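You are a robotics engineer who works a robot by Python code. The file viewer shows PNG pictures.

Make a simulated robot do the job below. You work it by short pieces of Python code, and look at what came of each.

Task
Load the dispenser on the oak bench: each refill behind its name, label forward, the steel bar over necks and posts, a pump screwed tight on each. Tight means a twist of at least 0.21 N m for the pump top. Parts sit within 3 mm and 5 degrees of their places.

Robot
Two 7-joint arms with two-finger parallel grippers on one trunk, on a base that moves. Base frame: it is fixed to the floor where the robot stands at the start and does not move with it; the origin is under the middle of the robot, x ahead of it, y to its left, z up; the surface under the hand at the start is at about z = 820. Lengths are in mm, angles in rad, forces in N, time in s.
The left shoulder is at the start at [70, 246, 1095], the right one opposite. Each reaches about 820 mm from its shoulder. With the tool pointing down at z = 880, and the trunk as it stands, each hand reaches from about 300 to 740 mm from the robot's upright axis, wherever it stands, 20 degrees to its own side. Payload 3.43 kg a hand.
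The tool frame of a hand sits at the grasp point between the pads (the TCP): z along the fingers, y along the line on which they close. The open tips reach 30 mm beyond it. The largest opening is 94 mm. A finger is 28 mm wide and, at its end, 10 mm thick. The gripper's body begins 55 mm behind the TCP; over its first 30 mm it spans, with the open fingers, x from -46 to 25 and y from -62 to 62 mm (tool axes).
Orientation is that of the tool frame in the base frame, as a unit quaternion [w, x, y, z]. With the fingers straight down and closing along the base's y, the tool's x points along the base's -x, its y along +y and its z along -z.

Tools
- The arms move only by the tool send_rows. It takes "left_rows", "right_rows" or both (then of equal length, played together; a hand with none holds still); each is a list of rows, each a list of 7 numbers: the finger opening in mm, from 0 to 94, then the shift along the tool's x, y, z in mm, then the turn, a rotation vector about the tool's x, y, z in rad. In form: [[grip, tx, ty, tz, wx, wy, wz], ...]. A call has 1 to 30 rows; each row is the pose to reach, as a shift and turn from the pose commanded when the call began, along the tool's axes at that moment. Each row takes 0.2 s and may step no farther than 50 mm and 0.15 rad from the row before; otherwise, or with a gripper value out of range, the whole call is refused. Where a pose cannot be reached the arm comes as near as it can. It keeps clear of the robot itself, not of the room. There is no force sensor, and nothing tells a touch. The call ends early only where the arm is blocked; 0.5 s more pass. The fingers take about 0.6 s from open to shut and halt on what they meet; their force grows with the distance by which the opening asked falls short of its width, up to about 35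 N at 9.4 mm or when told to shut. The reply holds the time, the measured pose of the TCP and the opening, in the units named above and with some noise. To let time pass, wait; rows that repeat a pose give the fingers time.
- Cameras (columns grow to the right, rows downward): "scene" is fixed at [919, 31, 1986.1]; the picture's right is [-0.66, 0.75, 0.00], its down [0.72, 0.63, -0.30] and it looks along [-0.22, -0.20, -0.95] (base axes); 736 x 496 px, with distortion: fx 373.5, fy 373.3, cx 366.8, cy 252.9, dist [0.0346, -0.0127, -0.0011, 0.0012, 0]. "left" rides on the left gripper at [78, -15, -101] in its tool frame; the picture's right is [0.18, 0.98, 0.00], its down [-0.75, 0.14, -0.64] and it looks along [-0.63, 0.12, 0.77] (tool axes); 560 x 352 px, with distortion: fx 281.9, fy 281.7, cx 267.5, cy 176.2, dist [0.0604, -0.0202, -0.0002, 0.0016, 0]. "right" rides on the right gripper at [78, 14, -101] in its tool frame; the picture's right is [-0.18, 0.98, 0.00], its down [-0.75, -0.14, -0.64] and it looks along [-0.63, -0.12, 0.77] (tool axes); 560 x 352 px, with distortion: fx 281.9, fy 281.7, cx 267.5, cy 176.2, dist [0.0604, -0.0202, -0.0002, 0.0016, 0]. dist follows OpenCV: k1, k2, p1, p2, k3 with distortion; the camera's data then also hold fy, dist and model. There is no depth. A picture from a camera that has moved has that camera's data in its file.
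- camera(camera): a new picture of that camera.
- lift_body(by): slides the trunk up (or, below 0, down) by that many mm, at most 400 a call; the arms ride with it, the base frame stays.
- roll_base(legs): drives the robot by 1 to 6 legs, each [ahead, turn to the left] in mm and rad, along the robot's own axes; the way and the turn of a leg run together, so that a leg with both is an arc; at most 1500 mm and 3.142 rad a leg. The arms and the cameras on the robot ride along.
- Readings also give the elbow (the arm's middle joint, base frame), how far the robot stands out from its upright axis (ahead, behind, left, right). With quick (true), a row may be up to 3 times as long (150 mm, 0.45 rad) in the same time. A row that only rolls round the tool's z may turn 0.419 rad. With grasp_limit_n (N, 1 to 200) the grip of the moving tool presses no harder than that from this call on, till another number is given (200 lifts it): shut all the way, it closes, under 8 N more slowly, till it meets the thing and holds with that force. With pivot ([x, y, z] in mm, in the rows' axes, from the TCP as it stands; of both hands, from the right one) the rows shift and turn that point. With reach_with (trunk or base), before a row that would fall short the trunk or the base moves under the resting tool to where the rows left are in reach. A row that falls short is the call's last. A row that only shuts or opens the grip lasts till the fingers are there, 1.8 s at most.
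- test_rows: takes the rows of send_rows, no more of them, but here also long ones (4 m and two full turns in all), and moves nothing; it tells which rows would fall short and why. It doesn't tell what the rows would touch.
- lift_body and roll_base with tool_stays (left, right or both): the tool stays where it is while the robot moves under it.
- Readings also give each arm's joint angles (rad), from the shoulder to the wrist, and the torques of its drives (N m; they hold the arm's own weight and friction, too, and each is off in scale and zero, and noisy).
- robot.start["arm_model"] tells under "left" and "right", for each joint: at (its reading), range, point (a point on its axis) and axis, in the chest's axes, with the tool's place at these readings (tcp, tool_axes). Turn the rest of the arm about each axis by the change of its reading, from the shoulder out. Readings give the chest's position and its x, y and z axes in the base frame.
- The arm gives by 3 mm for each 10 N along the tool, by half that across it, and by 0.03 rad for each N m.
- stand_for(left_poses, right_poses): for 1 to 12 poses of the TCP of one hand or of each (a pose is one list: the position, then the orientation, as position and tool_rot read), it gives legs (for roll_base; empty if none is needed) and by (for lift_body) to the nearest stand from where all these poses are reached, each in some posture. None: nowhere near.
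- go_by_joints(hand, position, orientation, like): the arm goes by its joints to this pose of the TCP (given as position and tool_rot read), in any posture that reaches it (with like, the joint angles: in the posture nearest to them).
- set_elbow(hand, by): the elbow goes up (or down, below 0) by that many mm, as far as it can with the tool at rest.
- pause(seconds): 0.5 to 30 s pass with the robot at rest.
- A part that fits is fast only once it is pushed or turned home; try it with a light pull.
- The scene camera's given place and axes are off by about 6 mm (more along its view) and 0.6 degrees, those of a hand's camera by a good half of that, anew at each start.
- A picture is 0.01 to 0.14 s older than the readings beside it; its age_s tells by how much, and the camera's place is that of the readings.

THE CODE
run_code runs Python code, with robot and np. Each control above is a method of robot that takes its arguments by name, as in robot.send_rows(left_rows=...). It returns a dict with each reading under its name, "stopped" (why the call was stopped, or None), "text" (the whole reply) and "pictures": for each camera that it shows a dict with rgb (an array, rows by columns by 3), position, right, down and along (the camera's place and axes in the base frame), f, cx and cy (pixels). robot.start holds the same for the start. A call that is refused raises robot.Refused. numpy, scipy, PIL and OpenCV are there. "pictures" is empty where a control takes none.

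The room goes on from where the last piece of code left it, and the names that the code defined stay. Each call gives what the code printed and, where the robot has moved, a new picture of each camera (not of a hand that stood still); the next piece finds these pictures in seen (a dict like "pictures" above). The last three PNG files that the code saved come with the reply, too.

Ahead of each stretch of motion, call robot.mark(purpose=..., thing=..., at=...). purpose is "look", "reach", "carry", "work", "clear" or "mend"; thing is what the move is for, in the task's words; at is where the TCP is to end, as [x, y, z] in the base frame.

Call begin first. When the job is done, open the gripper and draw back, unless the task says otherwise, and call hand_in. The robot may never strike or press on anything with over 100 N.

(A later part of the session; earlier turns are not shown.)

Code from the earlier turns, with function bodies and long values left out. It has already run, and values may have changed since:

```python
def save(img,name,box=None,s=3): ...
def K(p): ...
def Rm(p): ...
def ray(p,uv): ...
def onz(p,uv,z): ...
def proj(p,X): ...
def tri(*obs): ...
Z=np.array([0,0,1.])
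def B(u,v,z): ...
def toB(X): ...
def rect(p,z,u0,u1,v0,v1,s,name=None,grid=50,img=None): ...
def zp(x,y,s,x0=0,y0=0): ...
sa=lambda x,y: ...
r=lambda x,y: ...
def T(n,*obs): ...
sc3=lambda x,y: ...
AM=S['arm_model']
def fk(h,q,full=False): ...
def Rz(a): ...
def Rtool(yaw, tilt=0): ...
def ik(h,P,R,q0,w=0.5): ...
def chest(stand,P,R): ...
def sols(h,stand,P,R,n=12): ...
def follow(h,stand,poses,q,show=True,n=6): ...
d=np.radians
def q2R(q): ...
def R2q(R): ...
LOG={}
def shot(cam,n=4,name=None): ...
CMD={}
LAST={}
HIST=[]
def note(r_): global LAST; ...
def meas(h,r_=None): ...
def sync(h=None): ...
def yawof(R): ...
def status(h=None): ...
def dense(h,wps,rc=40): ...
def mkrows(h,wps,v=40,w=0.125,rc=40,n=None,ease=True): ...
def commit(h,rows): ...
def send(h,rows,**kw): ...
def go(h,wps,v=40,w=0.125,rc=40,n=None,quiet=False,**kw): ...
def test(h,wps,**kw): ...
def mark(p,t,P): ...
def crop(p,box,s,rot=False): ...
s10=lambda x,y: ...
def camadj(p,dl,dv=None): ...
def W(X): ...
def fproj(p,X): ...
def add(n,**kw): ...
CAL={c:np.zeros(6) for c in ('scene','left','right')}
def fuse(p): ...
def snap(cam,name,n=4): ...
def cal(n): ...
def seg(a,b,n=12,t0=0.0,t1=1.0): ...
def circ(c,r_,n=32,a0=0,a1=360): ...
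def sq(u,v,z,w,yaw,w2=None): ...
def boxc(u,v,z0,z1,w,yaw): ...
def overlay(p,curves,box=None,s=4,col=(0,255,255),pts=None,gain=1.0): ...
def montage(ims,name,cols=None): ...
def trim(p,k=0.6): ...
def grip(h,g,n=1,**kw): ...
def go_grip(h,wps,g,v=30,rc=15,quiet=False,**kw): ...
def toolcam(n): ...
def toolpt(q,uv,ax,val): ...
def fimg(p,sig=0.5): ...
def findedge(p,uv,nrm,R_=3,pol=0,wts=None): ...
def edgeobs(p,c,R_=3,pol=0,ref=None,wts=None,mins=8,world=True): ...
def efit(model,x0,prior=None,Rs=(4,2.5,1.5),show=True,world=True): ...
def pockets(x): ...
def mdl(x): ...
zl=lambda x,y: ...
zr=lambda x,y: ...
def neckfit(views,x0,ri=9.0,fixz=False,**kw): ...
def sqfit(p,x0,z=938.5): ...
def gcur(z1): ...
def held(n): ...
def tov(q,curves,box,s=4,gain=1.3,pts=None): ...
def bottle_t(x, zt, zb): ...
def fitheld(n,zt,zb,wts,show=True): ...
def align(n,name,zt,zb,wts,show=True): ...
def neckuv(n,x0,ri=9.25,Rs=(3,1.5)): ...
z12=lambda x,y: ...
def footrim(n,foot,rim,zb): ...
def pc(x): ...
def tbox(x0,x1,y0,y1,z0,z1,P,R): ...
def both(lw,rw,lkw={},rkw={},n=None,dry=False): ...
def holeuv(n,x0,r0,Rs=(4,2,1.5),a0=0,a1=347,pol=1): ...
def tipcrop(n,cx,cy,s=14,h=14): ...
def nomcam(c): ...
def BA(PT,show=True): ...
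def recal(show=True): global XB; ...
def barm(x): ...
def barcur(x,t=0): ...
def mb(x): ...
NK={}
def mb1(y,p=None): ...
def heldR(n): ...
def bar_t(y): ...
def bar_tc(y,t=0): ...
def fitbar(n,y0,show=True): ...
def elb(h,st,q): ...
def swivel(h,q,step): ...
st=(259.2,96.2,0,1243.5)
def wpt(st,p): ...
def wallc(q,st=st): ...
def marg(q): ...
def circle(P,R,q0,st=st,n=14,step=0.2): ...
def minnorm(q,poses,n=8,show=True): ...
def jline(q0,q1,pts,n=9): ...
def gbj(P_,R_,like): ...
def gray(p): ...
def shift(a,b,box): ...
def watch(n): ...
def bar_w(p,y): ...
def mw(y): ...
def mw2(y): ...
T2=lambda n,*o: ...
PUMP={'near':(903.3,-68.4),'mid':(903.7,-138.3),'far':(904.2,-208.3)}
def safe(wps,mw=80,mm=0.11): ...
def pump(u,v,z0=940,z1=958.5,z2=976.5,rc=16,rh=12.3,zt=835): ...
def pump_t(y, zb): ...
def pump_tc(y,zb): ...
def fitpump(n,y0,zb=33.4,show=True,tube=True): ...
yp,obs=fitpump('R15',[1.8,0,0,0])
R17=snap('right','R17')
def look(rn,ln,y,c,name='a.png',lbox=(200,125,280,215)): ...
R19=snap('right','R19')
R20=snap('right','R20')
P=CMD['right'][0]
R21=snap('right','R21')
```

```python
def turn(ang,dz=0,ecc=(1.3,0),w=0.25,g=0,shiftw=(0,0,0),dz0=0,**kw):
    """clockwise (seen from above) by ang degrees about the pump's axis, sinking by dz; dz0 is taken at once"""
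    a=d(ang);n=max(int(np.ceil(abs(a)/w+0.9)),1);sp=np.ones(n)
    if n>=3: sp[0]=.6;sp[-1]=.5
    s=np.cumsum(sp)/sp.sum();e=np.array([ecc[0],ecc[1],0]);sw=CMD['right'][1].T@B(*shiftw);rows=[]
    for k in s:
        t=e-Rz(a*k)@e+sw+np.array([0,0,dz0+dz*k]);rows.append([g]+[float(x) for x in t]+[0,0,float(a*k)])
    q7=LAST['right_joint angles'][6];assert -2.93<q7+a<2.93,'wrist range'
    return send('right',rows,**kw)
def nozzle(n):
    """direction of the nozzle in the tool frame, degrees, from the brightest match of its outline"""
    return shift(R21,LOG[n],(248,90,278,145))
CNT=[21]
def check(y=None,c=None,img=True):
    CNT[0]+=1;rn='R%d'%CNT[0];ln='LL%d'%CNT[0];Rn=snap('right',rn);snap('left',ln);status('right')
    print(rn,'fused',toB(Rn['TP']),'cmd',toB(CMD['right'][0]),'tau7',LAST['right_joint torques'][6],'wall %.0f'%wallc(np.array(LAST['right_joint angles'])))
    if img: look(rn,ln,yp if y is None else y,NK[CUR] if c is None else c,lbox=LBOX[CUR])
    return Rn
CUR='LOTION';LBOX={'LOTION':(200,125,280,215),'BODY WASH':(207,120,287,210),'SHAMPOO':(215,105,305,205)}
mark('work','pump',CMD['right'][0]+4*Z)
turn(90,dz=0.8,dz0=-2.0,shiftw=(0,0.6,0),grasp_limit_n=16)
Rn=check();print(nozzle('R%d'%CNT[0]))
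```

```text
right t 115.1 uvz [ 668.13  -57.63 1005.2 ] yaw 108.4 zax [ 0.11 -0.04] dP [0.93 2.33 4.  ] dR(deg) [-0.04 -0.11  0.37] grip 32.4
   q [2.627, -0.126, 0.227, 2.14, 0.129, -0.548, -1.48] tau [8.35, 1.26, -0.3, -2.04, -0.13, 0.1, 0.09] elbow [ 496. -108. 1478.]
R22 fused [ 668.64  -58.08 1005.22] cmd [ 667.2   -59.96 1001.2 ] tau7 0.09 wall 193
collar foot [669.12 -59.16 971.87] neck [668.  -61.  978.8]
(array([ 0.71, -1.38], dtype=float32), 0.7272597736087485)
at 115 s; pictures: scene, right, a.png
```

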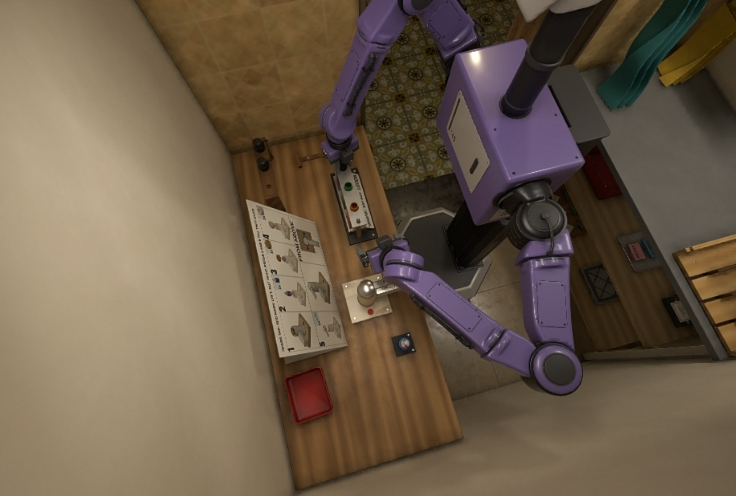

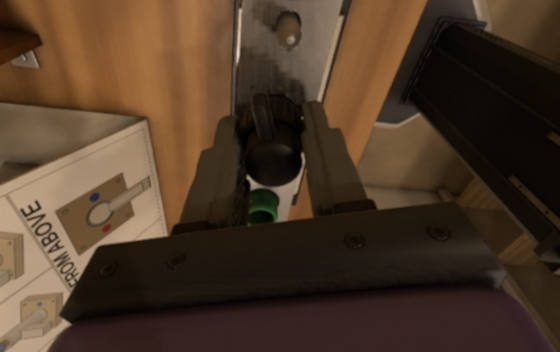

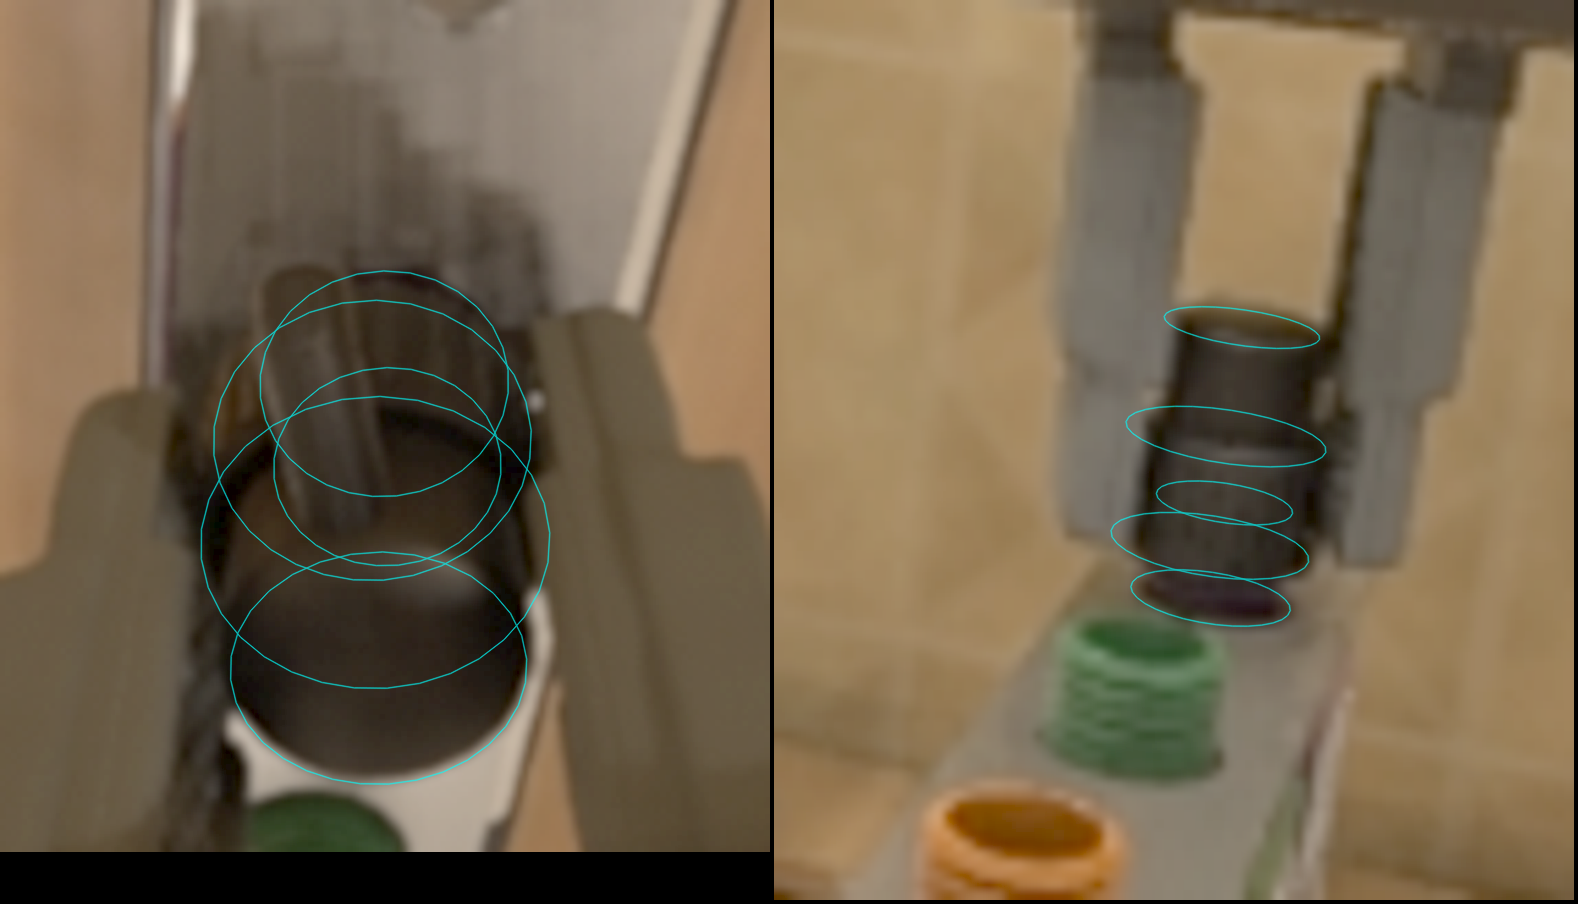

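```python
for h_ in HIST[-6:]:
    print(h_['right_joint angles'],[l for l in h_['text'].split('\n') if 'allow' in l])
def roll(q,ang,n=None,show=True):
    p0,r0=fk('right',q);n=n or int(abs(ang)/10)+1;out=[]
    for s in np.linspace(0,1,n+1)[1:]:
        q,e=ik('right',p0,r0@Rz(d(ang*s)),q,1.0);out.append(q)
        if show and (len(out)%3==0 or s==1): print('%4.0f'%(ang*s),q,np.round(elb('right',st,q)),'wall %.0f err %.1f'%(wallc(q),e))
    return q
qa=roll(np.array(HIST[-2]['right_joint angles']),90,9)
print('on');roll(np.array(LAST['right_joint angles']),240,24)
```

```text
[2.576, 0.199, 0.363, 2.152, -0.476, -0.698, -2.489] ["right joints allow a turn about the tool's z of: [2.443, -1.222]"]
[2.569, 0.187, 0.356, 2.162, -0.499, -0.663, -2.484] ["right joints allow a turn about the tool's z of: [2.443, -1.222]"]
[2.553, 0.187, 0.358, 2.152, -0.497, -0.668, -2.485] ["right joints allow a turn about the tool's z of: [2.443, -1.222]"]
[2.543, 0.18, 0.356, 2.149, -0.504, -0.658, -2.484] ["right joints allow a turn about the tool's z of: [2.443, -1.222]"]
[2.538, 0.18, 0.356, 2.143, -0.504, -0.66, -2.484] ["right joints allow a turn about the tool's z of: [2.269, -1.222]"]
[2.627, -0.126, 0.227, 2.14, 0.129, -0.548, -1.48] ["right joints allow a turn about the tool's z of: [0.698, -2.793]"]
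  30 [ 2.58  0.07  0.3   2.14 -0.3  -0.59 -2.15] [ 508. -160. 1473.] wall 139 err 0.0
  60 [ 2.61 -0.04  0.26  2.14 -0.08 -0.56 -1.83] [ 501. -132. 1478.] wall 168 err 0.0
  90 [ 2.63 -0.13  0.22  2.14  0.15 -0.55 -1.5 ] [ 494. -105. 1479.] wall 195 err 0.0
on
  30 [ 2.65 -0.22  0.19  2.14  0.35 -0.56 -1.14] [ 488.  -81. 1477.] wall 215 err 0.0
  60 [ 2.66 -0.31  0.16  2.14  0.57 -0.59 -0.77] [ 481.  -57. 1473.] wall 231 err 0.0
  90 [ 2.67 -0.35  0.14  2.14  0.65 -0.61 -0.31] [ 478.  -46. 1471.] wall 237 err 0.0
 120 [ 2.67 -0.35  0.14  2.14  0.65 -0.61  0.22] [ 478.  -46. 1471.] wall 237 err 0.0
 150 [ 2.67 -0.35  0.14  2.14  0.65 -0.61  0.74] [ 478.  -46. 1471.] wall 237 err 0.0
 180 [ 2.67 -0.35  0.14  2.14  0.65 -0.61  1.26] [ 478.  -46. 1471.] wall 237 err 0.0
 210 [ 2.67 -0.35  0.14  2.14  0.65 -0.61  1.79] [ 478.  -46. 1471.] wall 237 err 0.0
 240 [ 2.67 -0.35  0.14  2.14  0.65 -0.61  2.31] [ 478.  -46. 1471.] wall 237 err 0.0
at 115 s; pictures: none, as the robot has not moved
```

```python
for h_ in HIST:
    al=[l for l in h_['text'].split('\n') if 'allow' in l and 'left' in l]
    if al: print(np.round(toB(h_['left_position'])),h_['left_joint angles'],al[0][-18:])
RGL=np.array(AM['left']['range'])
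def rollL(q,ang,every=6):
    p0,r0=fk('left',q);n=int(abs(ang)/10)
    for i,s in enumerate(np.linspace(0,1,n+1)[1:]):
        q,e=ik('left',p0,r0@Rz(d(ang*s)),q,1.0)
        if (i+1)%every==0 or s==1: print('%4.0f'%(ang*s),q,np.round(elb('left',st,q)),'err %.1f'%e)
    return q
for nm,q0 in (('LOTION',[1.628,-0.166,1.382,1.332,1.164,1.669,2.56]),('SHAMPOO',[1.85,0.253,1.182,1.813,1.365,1.433,2.63])):
    c=NK[nm];q,e=ik('left',*chest(st,B(c[0],c[1],1002),Rtool(d(270))),np.array(q0),0.5);print(nm,q);rollL(q,350)
```

```text
[ 720.  438. 1096.] [2.309, 1.22, 0.852, 1.932, 1.227, 1.785, -1.129] of: [1.92, -4.189]
[ 730.  534. 1015.] [2.128, 1.34, 0.829, 1.747, 1.173, 1.623, 0.407] f: [3.316, -2.618]
[725. 540. 934.] [1.944, 1.293, 0.792, 1.689, 1.25, 1.353, 0.501] f: [3.491, -2.443]
[664.  78. 994.] [1.833, 0.241, 1.157, 1.815, 1.354, 1.398, -0.476] f: [2.443, -4.538]
[ 720.  526. 1006.] [2.114, 1.372, 0.834, 1.805, 1.14, 1.614, 0.353] f: [3.316, -2.618]
[722. 526. 946.] [1.967, 1.306, 0.808, 1.747, 1.215, 1.395, 0.438] f: [3.491, -2.618]
[723. 524. 952.] [1.983, 1.312, 0.81, 1.752, 1.211, 1.412, 0.431] f: [3.491, -2.618]
[723. 524. 977.] [2.051, 1.337, 0.815, 1.777, 1.185, 1.504, 0.394] f: [3.316, -2.618]
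[ 668.   80. 1009.] [1.85, 0.253, 1.182, 1.813, 1.365, 1.433, -0.506] f: [2.443, -4.538]
[666.  78. 986.] [1.813, 0.239, 1.157, 1.808, 1.335, 1.396, -0.471] f: [2.443, -4.538]
[664.  79. 959.] [1.763, 0.223, 1.126, 1.787, 1.302, 1.351, -0.447] f: [2.443, -4.712]
[ 606.  615. 1009.] [2.302, 1.976, 0.878, 1.988, 0.628, 2.065, -2.152] f: [0.873, -5.934]
[604. 617. 953.] [2.339, 2.005, 0.71, 1.941, 0.649, 1.876, -2.079] f: [1.047, -5.934]
[ 666.   10. 1007.] [1.778, 0.045, 1.251, 1.618, 1.339, 1.492, -0.483] f: [2.443, -4.538]
[667.   9. 985.] [1.742, 0.035, 1.227, 1.604, 1.314, 1.457, -0.464] f: [2.443, -4.712]
[666.  10. 964.] [1.7, 0.019, 1.199, 1.581, 1.295, 1.424, -0.454] f: [2.443, -4.712]
[ 707.  692. 1022.] [2.171, 1.47, 0.819, 1.391, 1.127, 1.723, -0.848] of: [2.094, -3.84]
[707. 692. 954.] [2.033, 1.407, 0.735, 1.346, 1.319, 1.445, -1.618] f: [1.396, -4.538]
[ 669.  -60. 1007.] [1.628, -0.166, 1.382, 1.332, 1.164, 1.669, 2.56] f: [5.585, -0.524]
[667. -60. 987.] [1.588, -0.173, 1.36, 1.325, 1.145, 1.635, 2.58] f: [5.585, -1.222]
[668. -62. 966.] [1.546, -0.188, 1.335, 1.293, 1.129, 1.606, 2.585] f: [5.585, -1.047]
[ 639.  251. 1071.] [1.452, 1.377, 1.63, 2.356, 1.494, 1.18, 2.272] f: [5.236, -0.698]
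LOTION [ 1.62 -0.17  1.38  1.32  1.16  1.66  2.55]
  60 [ 1.67 -0.18  1.32  1.32  1.26  1.6   1.52] [ 608.  261. 1264.] err 0.0
 120 [ 1.71 -0.2   1.28  1.32  1.34  1.55  0.49] [ 606.  258. 1275.] err 0.0
 180 [ 1.75 -0.21  1.25  1.32  1.4   1.51 -0.55] [ 604.  256. 1283.] err 0.0
 240 [ 1.77 -0.21  1.22  1.32  1.44  1.49 -1.59] [ 603.  254. 1289.] err 0.0
 300 [ 1.79 -0.22  1.21  1.32  1.47  1.46 -2.64] [ 601.  252. 1293.] err 0.0
 350 [ 2.04 -0.23  1.04  1.67  1.57  1.02 -2.95] [ 582.  252. 1355.] err 80.2
SHAMPOO [1.84 0.25 1.18 1.82 1.35 1.42 2.65]
  60 [1.88 0.23 1.14 1.82 1.41 1.37 1.61] [ 607.  384. 1319.] err 0.0
 120 [1.91 0.22 1.11 1.82 1.45 1.34 0.57] [ 605.  380. 1327.] err 0.0
 180 [ 1.93  0.21  1.09  1.82  1.48  1.31 -0.48] [ 604.  377. 1333.] err 0.0
 240 [ 1.95  0.2   1.07  1.82  1.5   1.29 -1.52] [ 603.  375. 1337.] err 0.0
 300 [ 1.96  0.19  1.06  1.82  1.52  1.28 -2.57] [ 602.  373. 1340.] err 0.0
 350 [ 2.21  0.04  0.86  2.03  1.57  0.85 -2.95] [ 574.  332. 1400.] err 66.8
at 115 s; pictures: none, as the robot has not moved
```

```python
u,v=PUMP['mid'];Pt=B(u,v,1018)
P=toB(CMD['right'][0])
wps=[(B(668.3,-59,1050),None,46),(B(u,v,1050),Rtool(0),52),(Pt,None,50)]
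try: safe(wps,mm=0.17)
except AssertionError as e: print(e)
qn=np.array(LAST['right_joint angles'])
qa=minnorm(qn,[(B(668.3,-59,1050),CMD['right'][1])])
q_=qa
for s in (0.25,0.5,0.75,1):
    q_=minnorm(q_,[(B(668.3+(u-668.3)*s,-59+(v+59)*s,1050),Rtool(d(108*(1-s))))])
```

```text
plan: end [ 2.03 -0.17 -0.25  1.01  0.7  -1.26  0.22] margin 0.19 wall 159
minnorm end [ 2.76 -0.09  0.25  2.15  0.17 -0.69 -1.44] [ 463. -116. 1500.] least margin 0.21 wall 193
minnorm end [ 2.64 -0.16  0.11  1.94  0.34 -0.8  -1.13] [ 493. -100. 1479.] least margin 0.22 wall 194
minnorm end [ 2.49 -0.21 -0.02  1.69  0.5  -0.94 -0.76] [ 525.  -90. 1451.] least margin 0.19 wall 198
minnorm end [ 2.31 -0.23 -0.15  1.4   0.63 -1.11 -0.3 ] [ 558.  -90. 1413.] least margin 0.17 wall 178
minnorm end [ 2.09 -0.18 -0.27  1.01  0.73 -1.32  0.23] [ 592. -105. 1360.] least margin 0.18 wall 159
at 115 s; pictures: none, as the robot has not moved
```

```python
Pt=B(u,v,1020)
qb,e=ik('right',*chest(st,Pt,Rtool(0)),np.array([2.03,0.08,0.2,1.0,0.15,-1.25,0.5]),0.5);print(qb)
jline(qa,qb,[(0,0,30)],9)
def release(up=45,g=46):
    P=CMD['right'][0];Pm=LOG['R%d'%CNT[0]]['TP'];tgt=np.array([P[0],P[1],Pm[2]+up])
    safe([(tgt,None)],mm=0.13)
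    mark('clear','pump',tgt)
    h=Pm[2]-P[2]
    rows=[[0,0,0,-h,0,0,0],[g,0,0,-h,0,0,0]]+[[g,0,0,-h-up*s,0,0,0] for s in (0.25,0.65,0.92,1)]
    send('right',rows,grasp_limit_n=200);status('right')
release()
Lr=snap('left','Lrel1');print(LAST['right_grip_width'])
crop(Lr,(195,120,285,215),9,True).save('a.png')
```

```text
[ 2.04  0.08  0.18  1.01  0.12 -1.24  0.47]
[ 668.  -59. 1050.] yaw 108 tilt [0. 0.] wall 193 [array([ 668.,  -59., 1020.])]
[ 704.  -52. 1051.] yaw 96 tilt [-0.1  1.3] wall 181 [array([ 704.,  -52., 1021.])]
[ 739.  -50. 1052.] yaw 83 tilt [-0.2  2.3] wall 170 [array([ 739.,  -49., 1022.])]
[ 773.  -53. 1050.] yaw 70 tilt [-0.2  2.9] wall 162 [array([ 773.,  -52., 1020.])]
[ 805.  -61. 1047.] yaw 56 tilt [-0.1  3.1] wall 154 [array([ 805.,  -59., 1017.])]
[ 835.  -74. 1043.] yaw 42 tilt [-0.  3.] wall 148 [array([ 835.,  -72., 1013.])]
[ 861.  -91. 1036.] yaw 28 tilt [0.1 2.4] wall 141 [array([ 861.,  -90., 1006.])]
[ 884. -113. 1029.] yaw 14 tilt [0.1 1.4] wall 135 [array([ 884., -112.,  999.])]
[ 904. -138. 1020.] yaw -0 tilt [-0. -0.] wall 128 [array([ 904., -138.,  990.])]
plan: end [ 2.76 -0.09  0.24  2.16  0.17 -0.69 -1.44] margin 0.20 wall 193
right t 116.8 uvz [ 668.48  -58.36 1050.7 ] yaw 108.3 zax [0.15 0.07] dP [1.29 1.61 0.48] dR(deg) [ 0.07 -0.15  0.3 ] grip 46.3
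   q [2.768, -0.103, 0.243, 2.157, 0.187, -0.691, -1.452] tau [10.82, 2.47, -0.21, -4.33, -0.11, -0.11, 0.06] elbow [ 463. -114. 1499.]
46.3
at 117 s; pictures: scene, right, a.png
```

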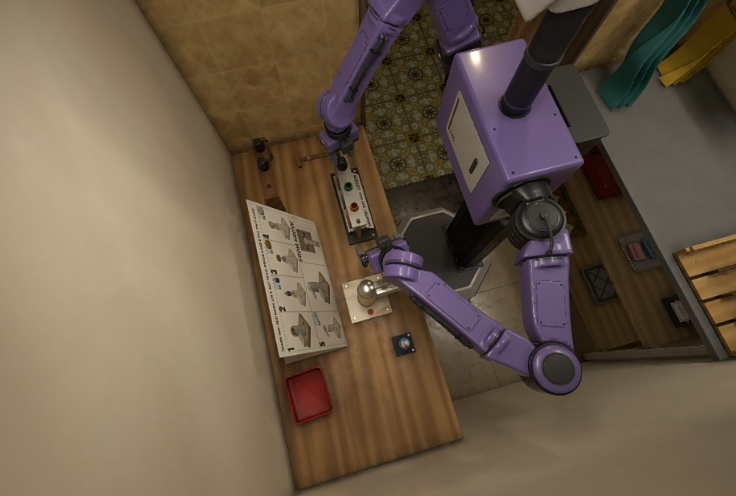

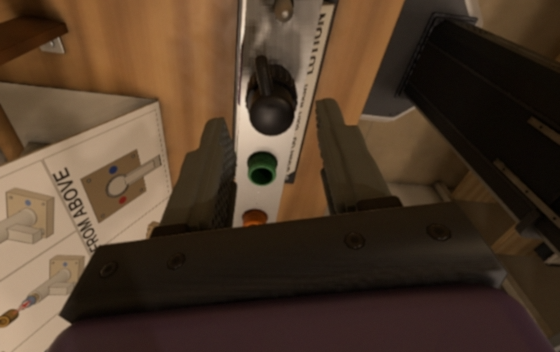

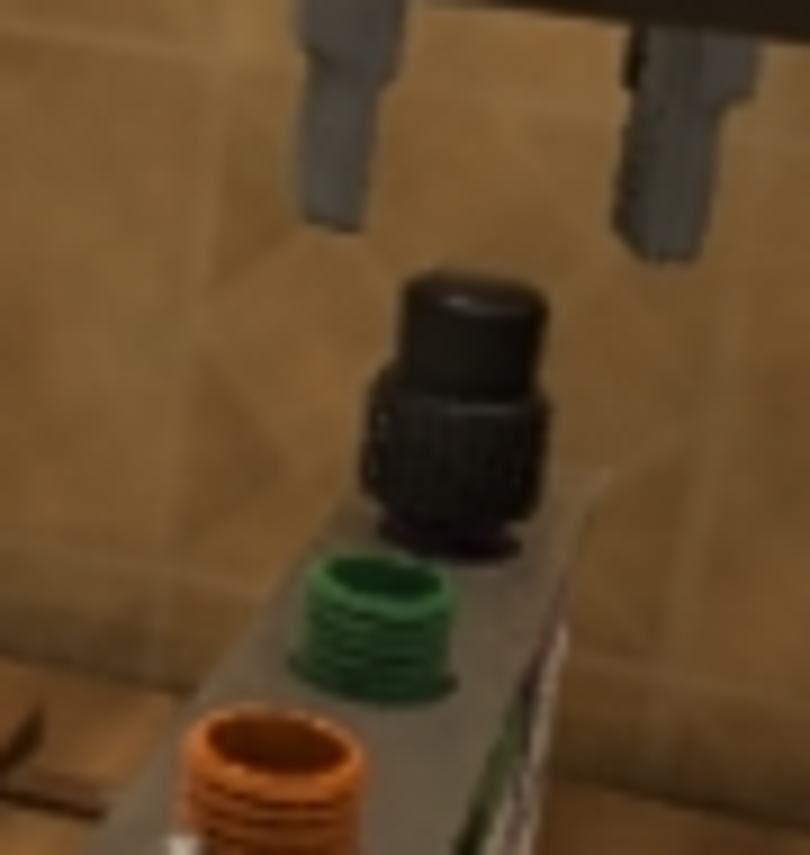

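```python
snap('right','Rrel1')
mark('reach','pump',Pt)
gbj(Pt,Rtool(0),qb)
R30=snap('right','R30');print(toB(R30['TP']))
def fitrack(n,x0,z0=940,fixz=True):
    p=camadj(LOG[n],CAL[LOG[n]['cam']]);cam=toB(p['position']);az=np.degrees(np.arctan2(x0[1]-cam[1],x0[0]-cam[0]))
    m=lambda x:[(p,circ((x[0],x[1],z0+35.6),12.6,16,az-70,az+70),dict(ref=(x[0],x[1],z0+35.6),pol=1,mins=4))]
    return efit(m,x0,prior=[5,5],Rs=(3,2,1.5))[0],p
x,p=fitrack('R30',PUMP['mid']);print('same fit on the first pump',fitrack('R13',PUMP['near'])[0])
overlay(p,pump(*x),(200,30,350,160),6,gain=1.9).save('a.png')
```

```text
right t 119.2 uvz [ 903.48 -137.75 1021.1 ] yaw -0.2 zax [0. 0.] dP [-0.22  0.55  1.1 ] dR(deg) [ 0.    0.   -0.19] grip 46.3
   q [2.049, 0.075, 0.162, 1.007, 0.138, -1.243, 0.463] tau [17.84, -0.1, 0.83, -6.0, -0.23, -0.02, 0.05] elbow [ 600. -171. 1348.]
   wall 130
[ 903.53 -137.31 1020.45]
fit [ 903.44 -138.19] n 18 med px 0.07
fit [903.47 -68.76] n 18 med px 0.03
same fit on the first pump [903.47 -68.76]
at 119 s; pictures: scene, right, a.png
```

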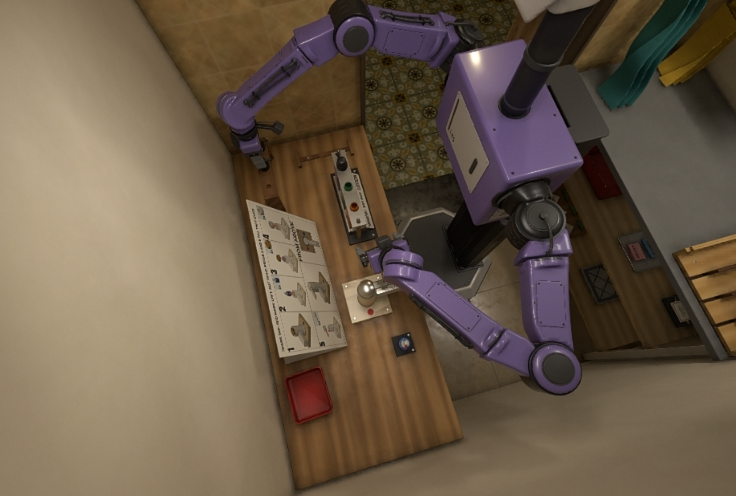

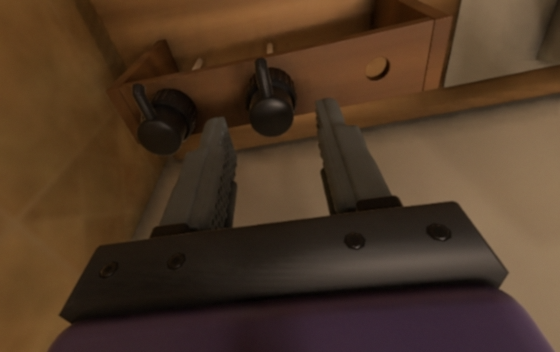

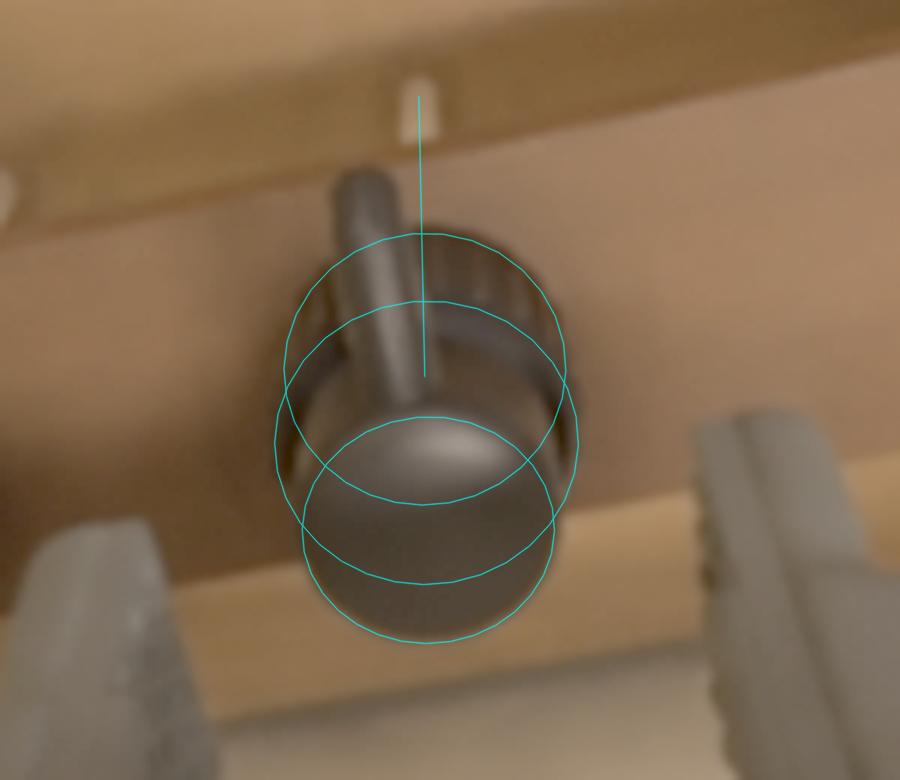

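```python
def pick(Rn,x,name):
    trim(Rn,0.8)
    Pg=B(x[0]-0.9,x[1]+0.6,974.2)
    safe([(Pg,None)],mm=0.17)
    mark('reach','pump',Pg)
    go_grip('right',[(Pg+22*Z,Rtool(0),46),(Pg,None,46)],0,v=18,rc=8)
    Ra=snap('right',name+'a');zb=Ra['TP'][2]-940;print(toB(Ra['TP']),'zb',zb)
    assert 31<LAST['right_grip_width']<33.2
    wps=[(CMD['right'][0]+B(-0.4,0,150),None)];safe(wps,mm=0.17)
    mark('carry','pump',wps[0][0]);go('right',wps,v=26)
    Rb=snap('right',name+'b');y,obs=fitpump(name+'b',[0.5,0,0,0],zb)
    tov(heldR(name+'b'),pump_tc(y,y[4]),(200,30,350,225),4,1.9,pts=np.concatenate([t[ok] for t,n_,ok in obs])).save('a.png')
    return y
yp2=pick(R30,x,'R31')
qn=np.array(LAST['right_joint angles'])
c=NK['BODY WASH'];Rp=Rtool(d(30));Pt=B(c[0],c[1],1129)-Rp@np.array([yp2[0],0,0])
qb,e=ik('right',*chest(st,Pt,Rp),np.array([2.68,0.27,0.66,2.04,-0.29,-1.13,0.7]),0.5);print(qb,marg(qb))
jline(qn,qb,[(1,0,138.5)],11)
ql=minnorm(qb,[(Pt-124*Z,Rp)]);roll(ql,120,12)
```

```text
plan: end [ 1.95  0.07  0.16  0.98  0.11 -1.16  0.43] margin 0.47 wall 130
right t 121.5 uvz [ 902.03 -138.1   973.2 ] yaw 0.2 zax [ 0.03 -0.11] dP [-0.5  -0.51 -1.  ] dR(deg) [-0.11 -0.03  0.17] grip 32.0
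   q [1.958, 0.07, 0.152, 0.99, 0.112, -1.152, 0.421] tau [18.38, -0.16, 0.95, -5.55, -0.13, -0.01, 0.06] elbow [ 607. -164. 1324.]
[ 902.18 -138.2   973.05] zb 33.0525547115916
plan: end [ 2.22  0.08  0.18  0.99  0.22 -1.48  0.54] margin 0.47 wall 128
right t 123.5 uvz [ 902.42 -135.94 1125.8 ] yaw 0.2 zax [ 0.03 -0.11] dP [0.28 1.65 1.6 ] dR(deg) [-0.11 -0.03  0.17] grip 32.0
   q [2.224, 0.08, 0.176, 0.995, 0.227, -1.477, 0.538] tau [17.34, 0.21, 1.47, -6.38, -0.05, -0.08, 0.07] elbow [ 577. -169. 1397.]
fit [-2.31 -0.05  0.25  0.24 32.99  2.69] n 39 med px 0.04
[ 2.69  0.27  0.67  2.04 -0.29 -1.14  0.7 ] [0.28 0.68 1.9  0.47 2.58 1.73]
[ 902. -139. 1127.] yaw -0 tilt [ 0.1 -0.1] wall 129 [array([ 901., -139.,  988.])]
[ 884. -125. 1123.] yaw 1 tilt [-1.   0.6] wall 125 [array([ 881., -123.,  985.])]
[ 866. -109. 1121.] yaw 3 tilt [-2.   1.1] wall 121 [array([ 860., -107.,  983.])]
[ 845.  -93. 1120.] yaw 5 tilt [-2.7  1.4] wall 116 [array([838., -89., 982.])]
[ 823.  -75. 1120.] yaw 8 tilt [-3.1  1.6] wall 112 [array([815., -72., 982.])]
[ 800.  -58. 1121.] yaw 11 tilt [-3.3  1.6] wall 108 [array([791., -55., 983.])]
[ 775.  -42. 1123.] yaw 14 tilt [-3.2  1.5] wall 104 [array([767., -39., 985.])]
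[ 749.  -26. 1125.] yaw 18 tilt [-2.9  1.2] wall 102 [array([741., -24., 986.])]
[ 722.  -13. 1127.] yaw 21 tilt [-2.2  0.9] wall 101 [array([716., -11., 988.])]
[ 694.   -1. 1128.] yaw 26 tilt [-1.2  0.5] wall 101 [array([690.,  -0., 990.])]
[ 664.    8. 1129.] yaw 30 tilt [ 0. -0.] wall 104 [array([664.,   8., 990.])]
minnorm end [ 2.45  0.12  0.55  2.06 -0.56 -0.75  0.7 ] [ 534. -168. 1449.] least margin 0.31 wall 103
  30 [ 2.51  0.01  0.49  2.06 -0.37 -0.67  1.04] [ 522. -138. 1461.] wall 160 err 0.0
  60 [ 2.56 -0.1   0.44  2.06 -0.16 -0.62  1.38] [ 509. -109. 1468.] wall 188 err 0.0
  90 [ 2.6  -0.19  0.39  2.06  0.06 -0.6   1.71] [ 497.  -83. 1471.] wall 212 err 0.0
 120 [ 2.64 -0.29  0.36  2.06  0.29 -0.6   2.06] [ 485.  -58. 1471.] wall 230 err 0.0
at 124 s; pictures: scene, right, a.png
```

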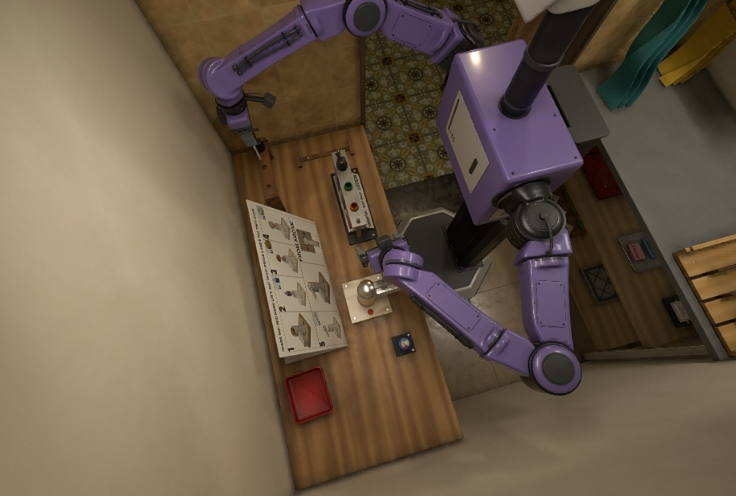

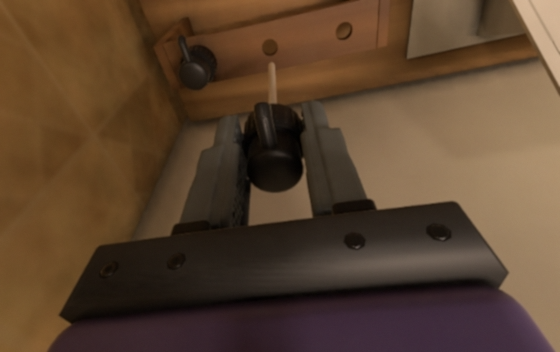

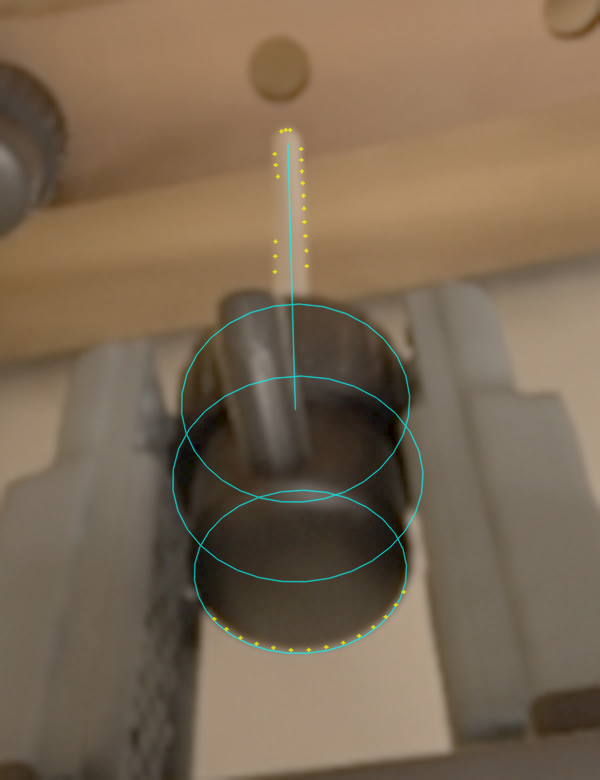

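```python
CUR='BODY WASH';yp=yp2
c=NK[CUR];Rp=Rtool(d(10));Pt=B(c[0],c[1],1128)-Rp@np.array([yp[0],0,0])
qb[6]+=d(20);qb,e=ik('right',*chest(st,Pt,Rp),qb,0.5);print(qb)
mark('carry','pump',Pt)
gbj(Pt,Rp,qb)
def hover(name):
    Rn=snap('right',name);Ln=snap('left','L'+name);pw=watch('L'+name);p=camadj(Rn,CAL['right']);c=NK[CUR]
    cur=[toB(Rn['TP']+k@Rn['TR'].T) for k in pump_tc(yp,yp[4])]
    x=neckfit([p],c,fixz=True,Rs=(3,2,1.2));print('fused',toB(Rn['TP']),'tip',cur[3][-1],'neck',c)
    cur+=[circ(c,9.25)]
    montage([overlay(p,cur,(215,20,335,150),6,gain=1.7),overlay(pw,cur,LBOX[CUR],9,gain=1.6).rotate(180)],'a.png');return Rn,x
R32,xn=hover('R32')
```

```text
[ 2.69  0.27  0.67  2.04 -0.29 -1.13  1.05]
right t 125.7 uvz [ 663.98    9.78 1128.5 ] yaw 10.3 zax [ 0.04 -0.11] dP [-0.24  0.68  0.5 ] dR(deg) [-0.11 -0.04  0.32] grip 32.0
   q [2.71, 0.241, 0.642, 2.044, -0.251, -1.108, 1.007] tau [10.45, 1.97, 3.62, -4.75, -0.04, 0.05, 0.0] elbow [ 475. -205. 1491.]
   wall 113
fit [667.71  10.25 978.7    9.87] n 28 med px 0.23
fused [ 664.41    9.83 1127.9 ] tip [666.77  10.29 989.91] neck [666.5   9.5 978.7]
at 126 s; pictures: scene, right, a.png
```

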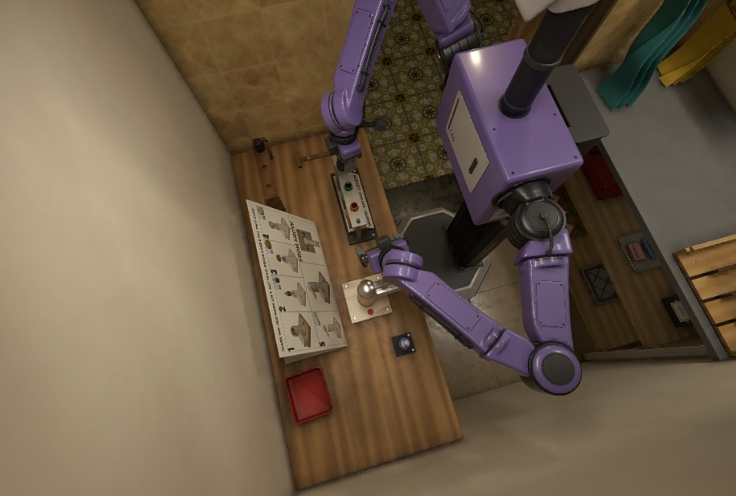

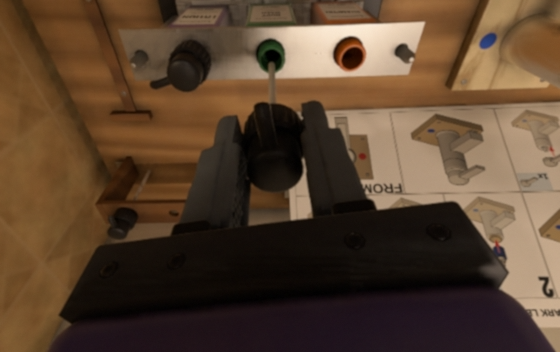

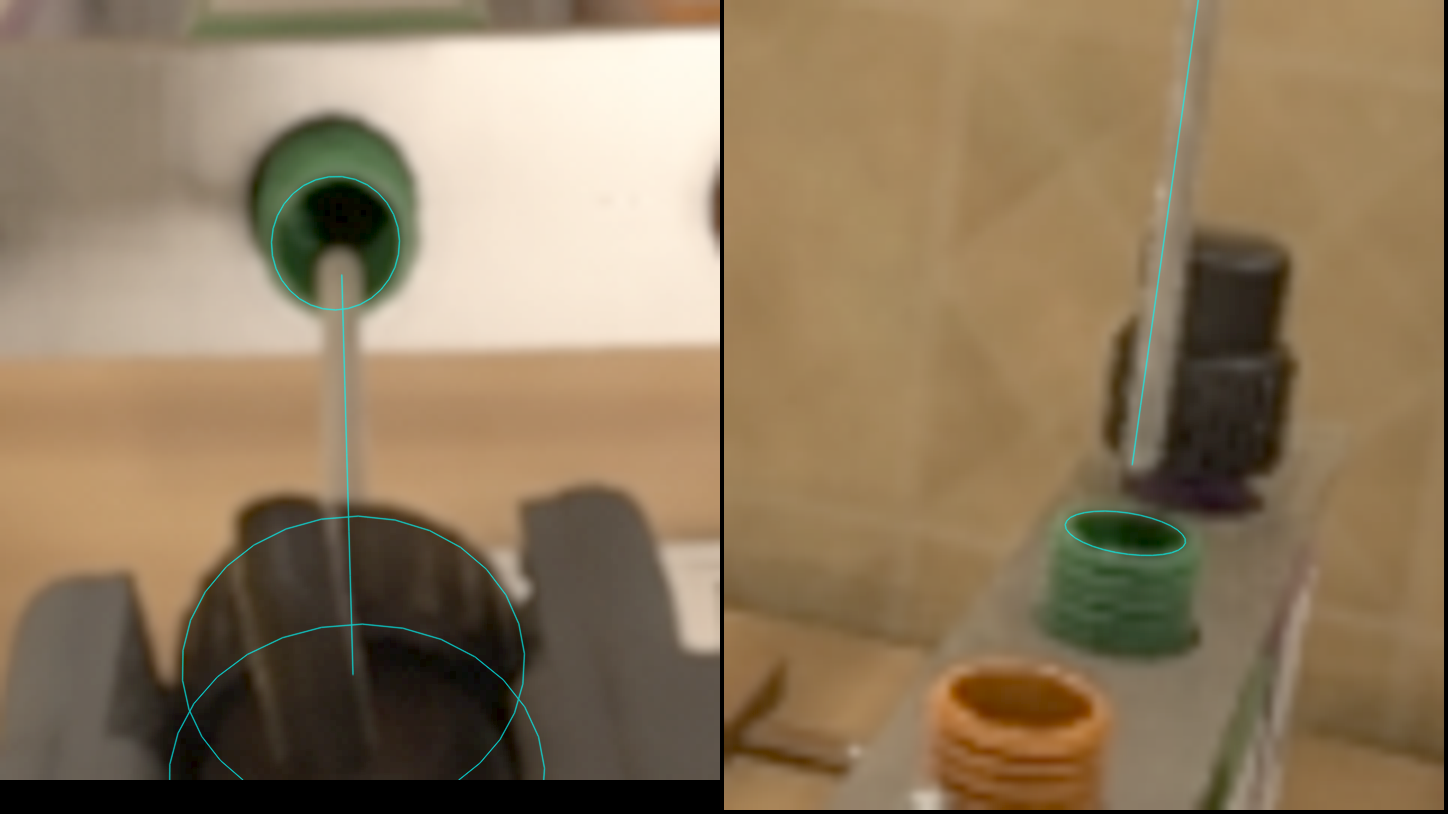

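```python
P=CMD['right'][0];dz=R32['TP'][2]-yp[4]-982.5
wps=[(P+B(0,-0.2,-dz),None)];safe(wps,mm=0.17)
mark('carry','pump',wps[-1][0])
go('right',wps,v=22,quiet=True)
CNT[0]=32;Rn=check()
crop(R32,(160,0,390,35),6,True).save('b.png')
```

```text
plan: end [ 2.49  0.1   0.54  2.07 -0.49 -0.75  0.99] margin 0.28 wall 113
right t 127.7 uvz [ 663.78    8.81 1016.9 ] yaw 10.3 zax [ 0.04 -0.11] dP [-0.44 -0.09  1.31] dR(deg) [-0.11 -0.04  0.32] grip 32.0
   q [2.494, 0.094, 0.541, 2.066, -0.482, -0.75, 0.991] tau [11.87, 1.85, 3.07, -3.73, -0.11, -0.07, 0.03] elbow [ 523. -164. 1460.]
R33 fused [ 664.16    8.85 1016.37] cmd [ 664.22    8.9  1015.59] tau7 0.03 wall 135
collar foot [666.51   9.19 983.38] neck [666.5   9.5 978.7]
at 128 s; pictures: scene, right, a.png, b.png
```

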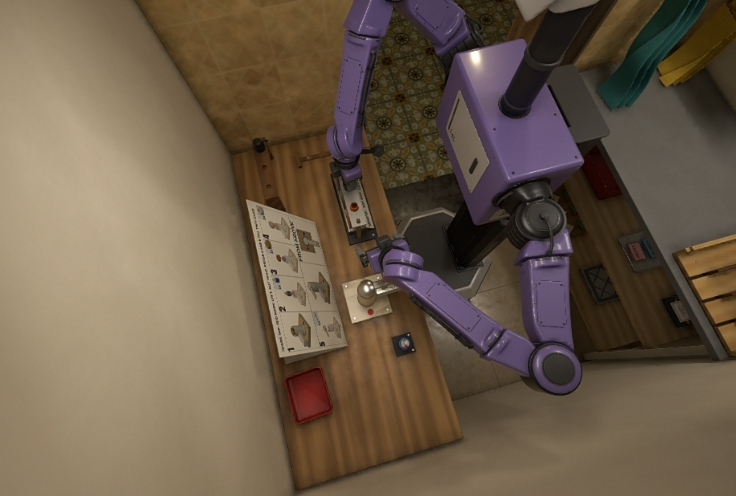

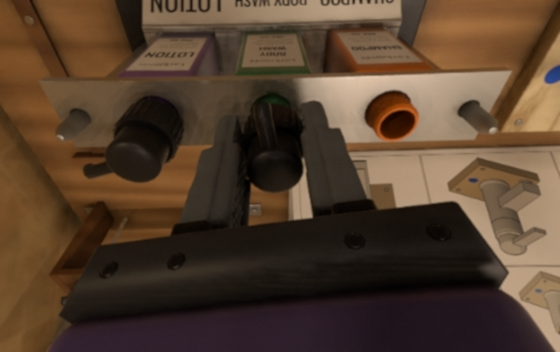

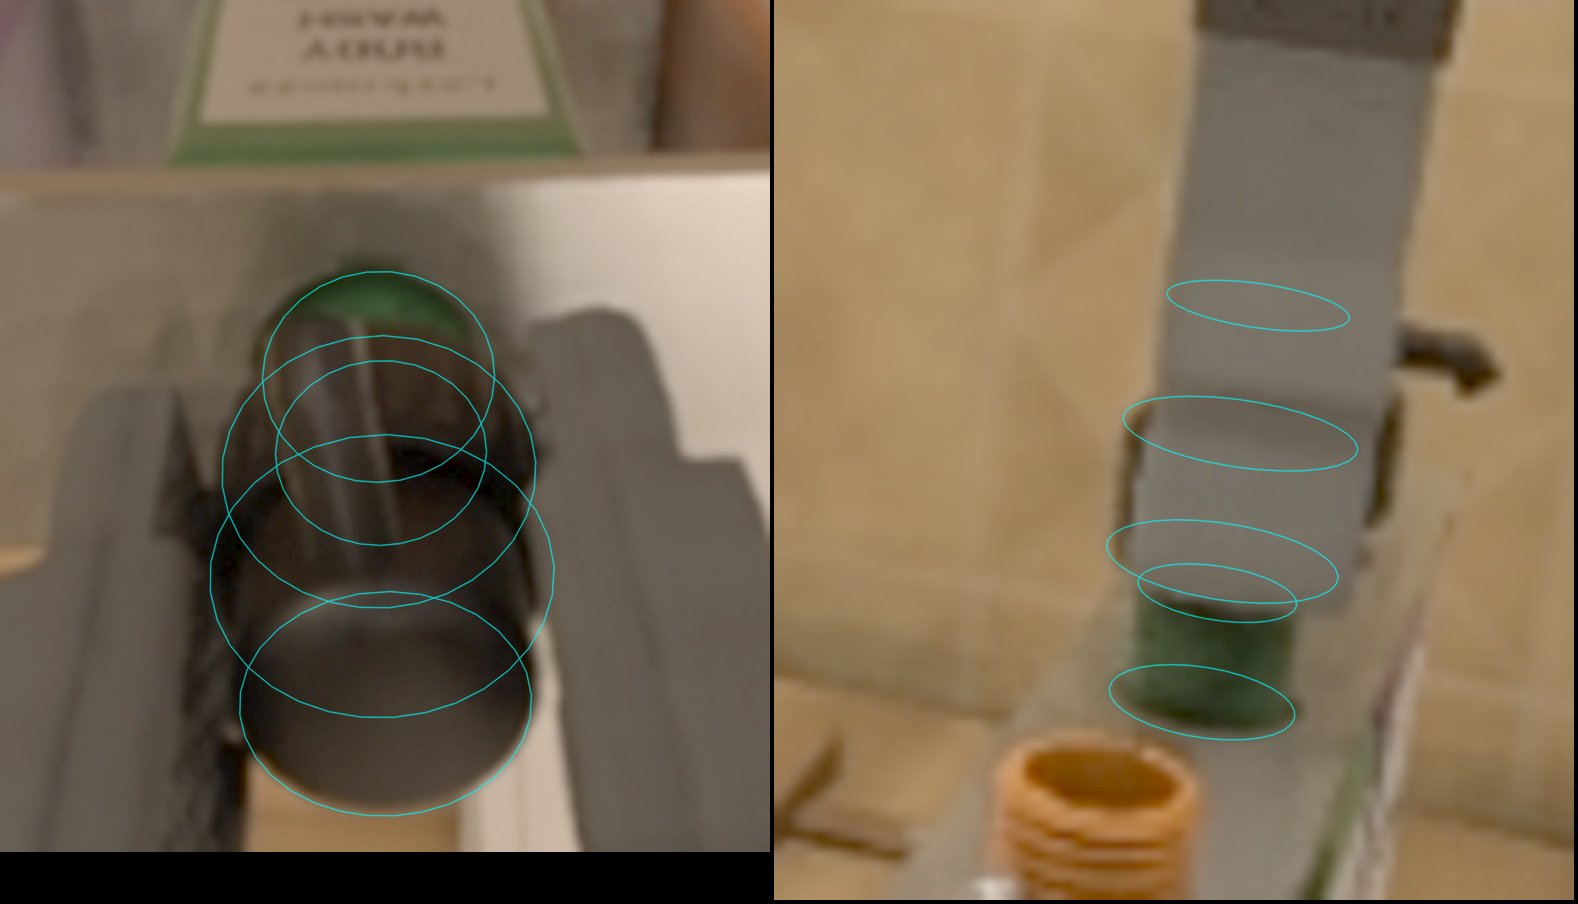

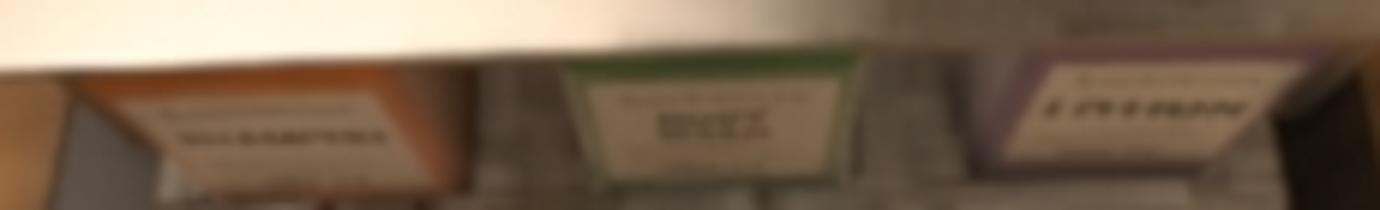

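```python
def seat(Rn,du,dv):
    P=CMD['right'][0];z0=Rn['TP'][2]-yp[4];dz=z0-975
    mark('carry','pump',P+B(du,dv,-dz-5))
    go('right',[(P+B(du,dv,-2.5),None),(P+B(du,dv,-dz),None)],v=3.5,rc=1,quiet=True)
    Rn=check();z1=Rn['TP'][2]-yp[4];print('foot',z1)
    if z1<977.2:
        go('right',[(CMD['right'][0]-6*Z,None)],v=3,quiet=True);Rn=check();print('foot',Rn['TP'][2]-yp[4])
    return Rn
Rn=seat(Rn,1.1,0.3)
```

```text
right t 128.8 uvz [ 666.37    9.78 1012.  ] yaw 10.3 zax [ 0.19 -0.17] dP [1.05 0.58 4.78] dR(deg) [-0.17 -0.19  0.32] grip 32.0
   q [2.48, 0.084, 0.538, 2.056, -0.487, -0.742, 0.988] tau [7.32, 0.63, 1.36, -1.96, -0.01, -0.02, 0.0] elbow [ 529. -161. 1457.]
R34 fused [ 665.95    9.65 1011.83] cmd [ 665.32    9.2  1007.22] tau7 0.0 wall 138
collar foot [668.35   9.9  978.84] neck [666.5   9.5 978.7]
foot 978.8316431065701
at 129 s; pictures: scene, right, a.png
```

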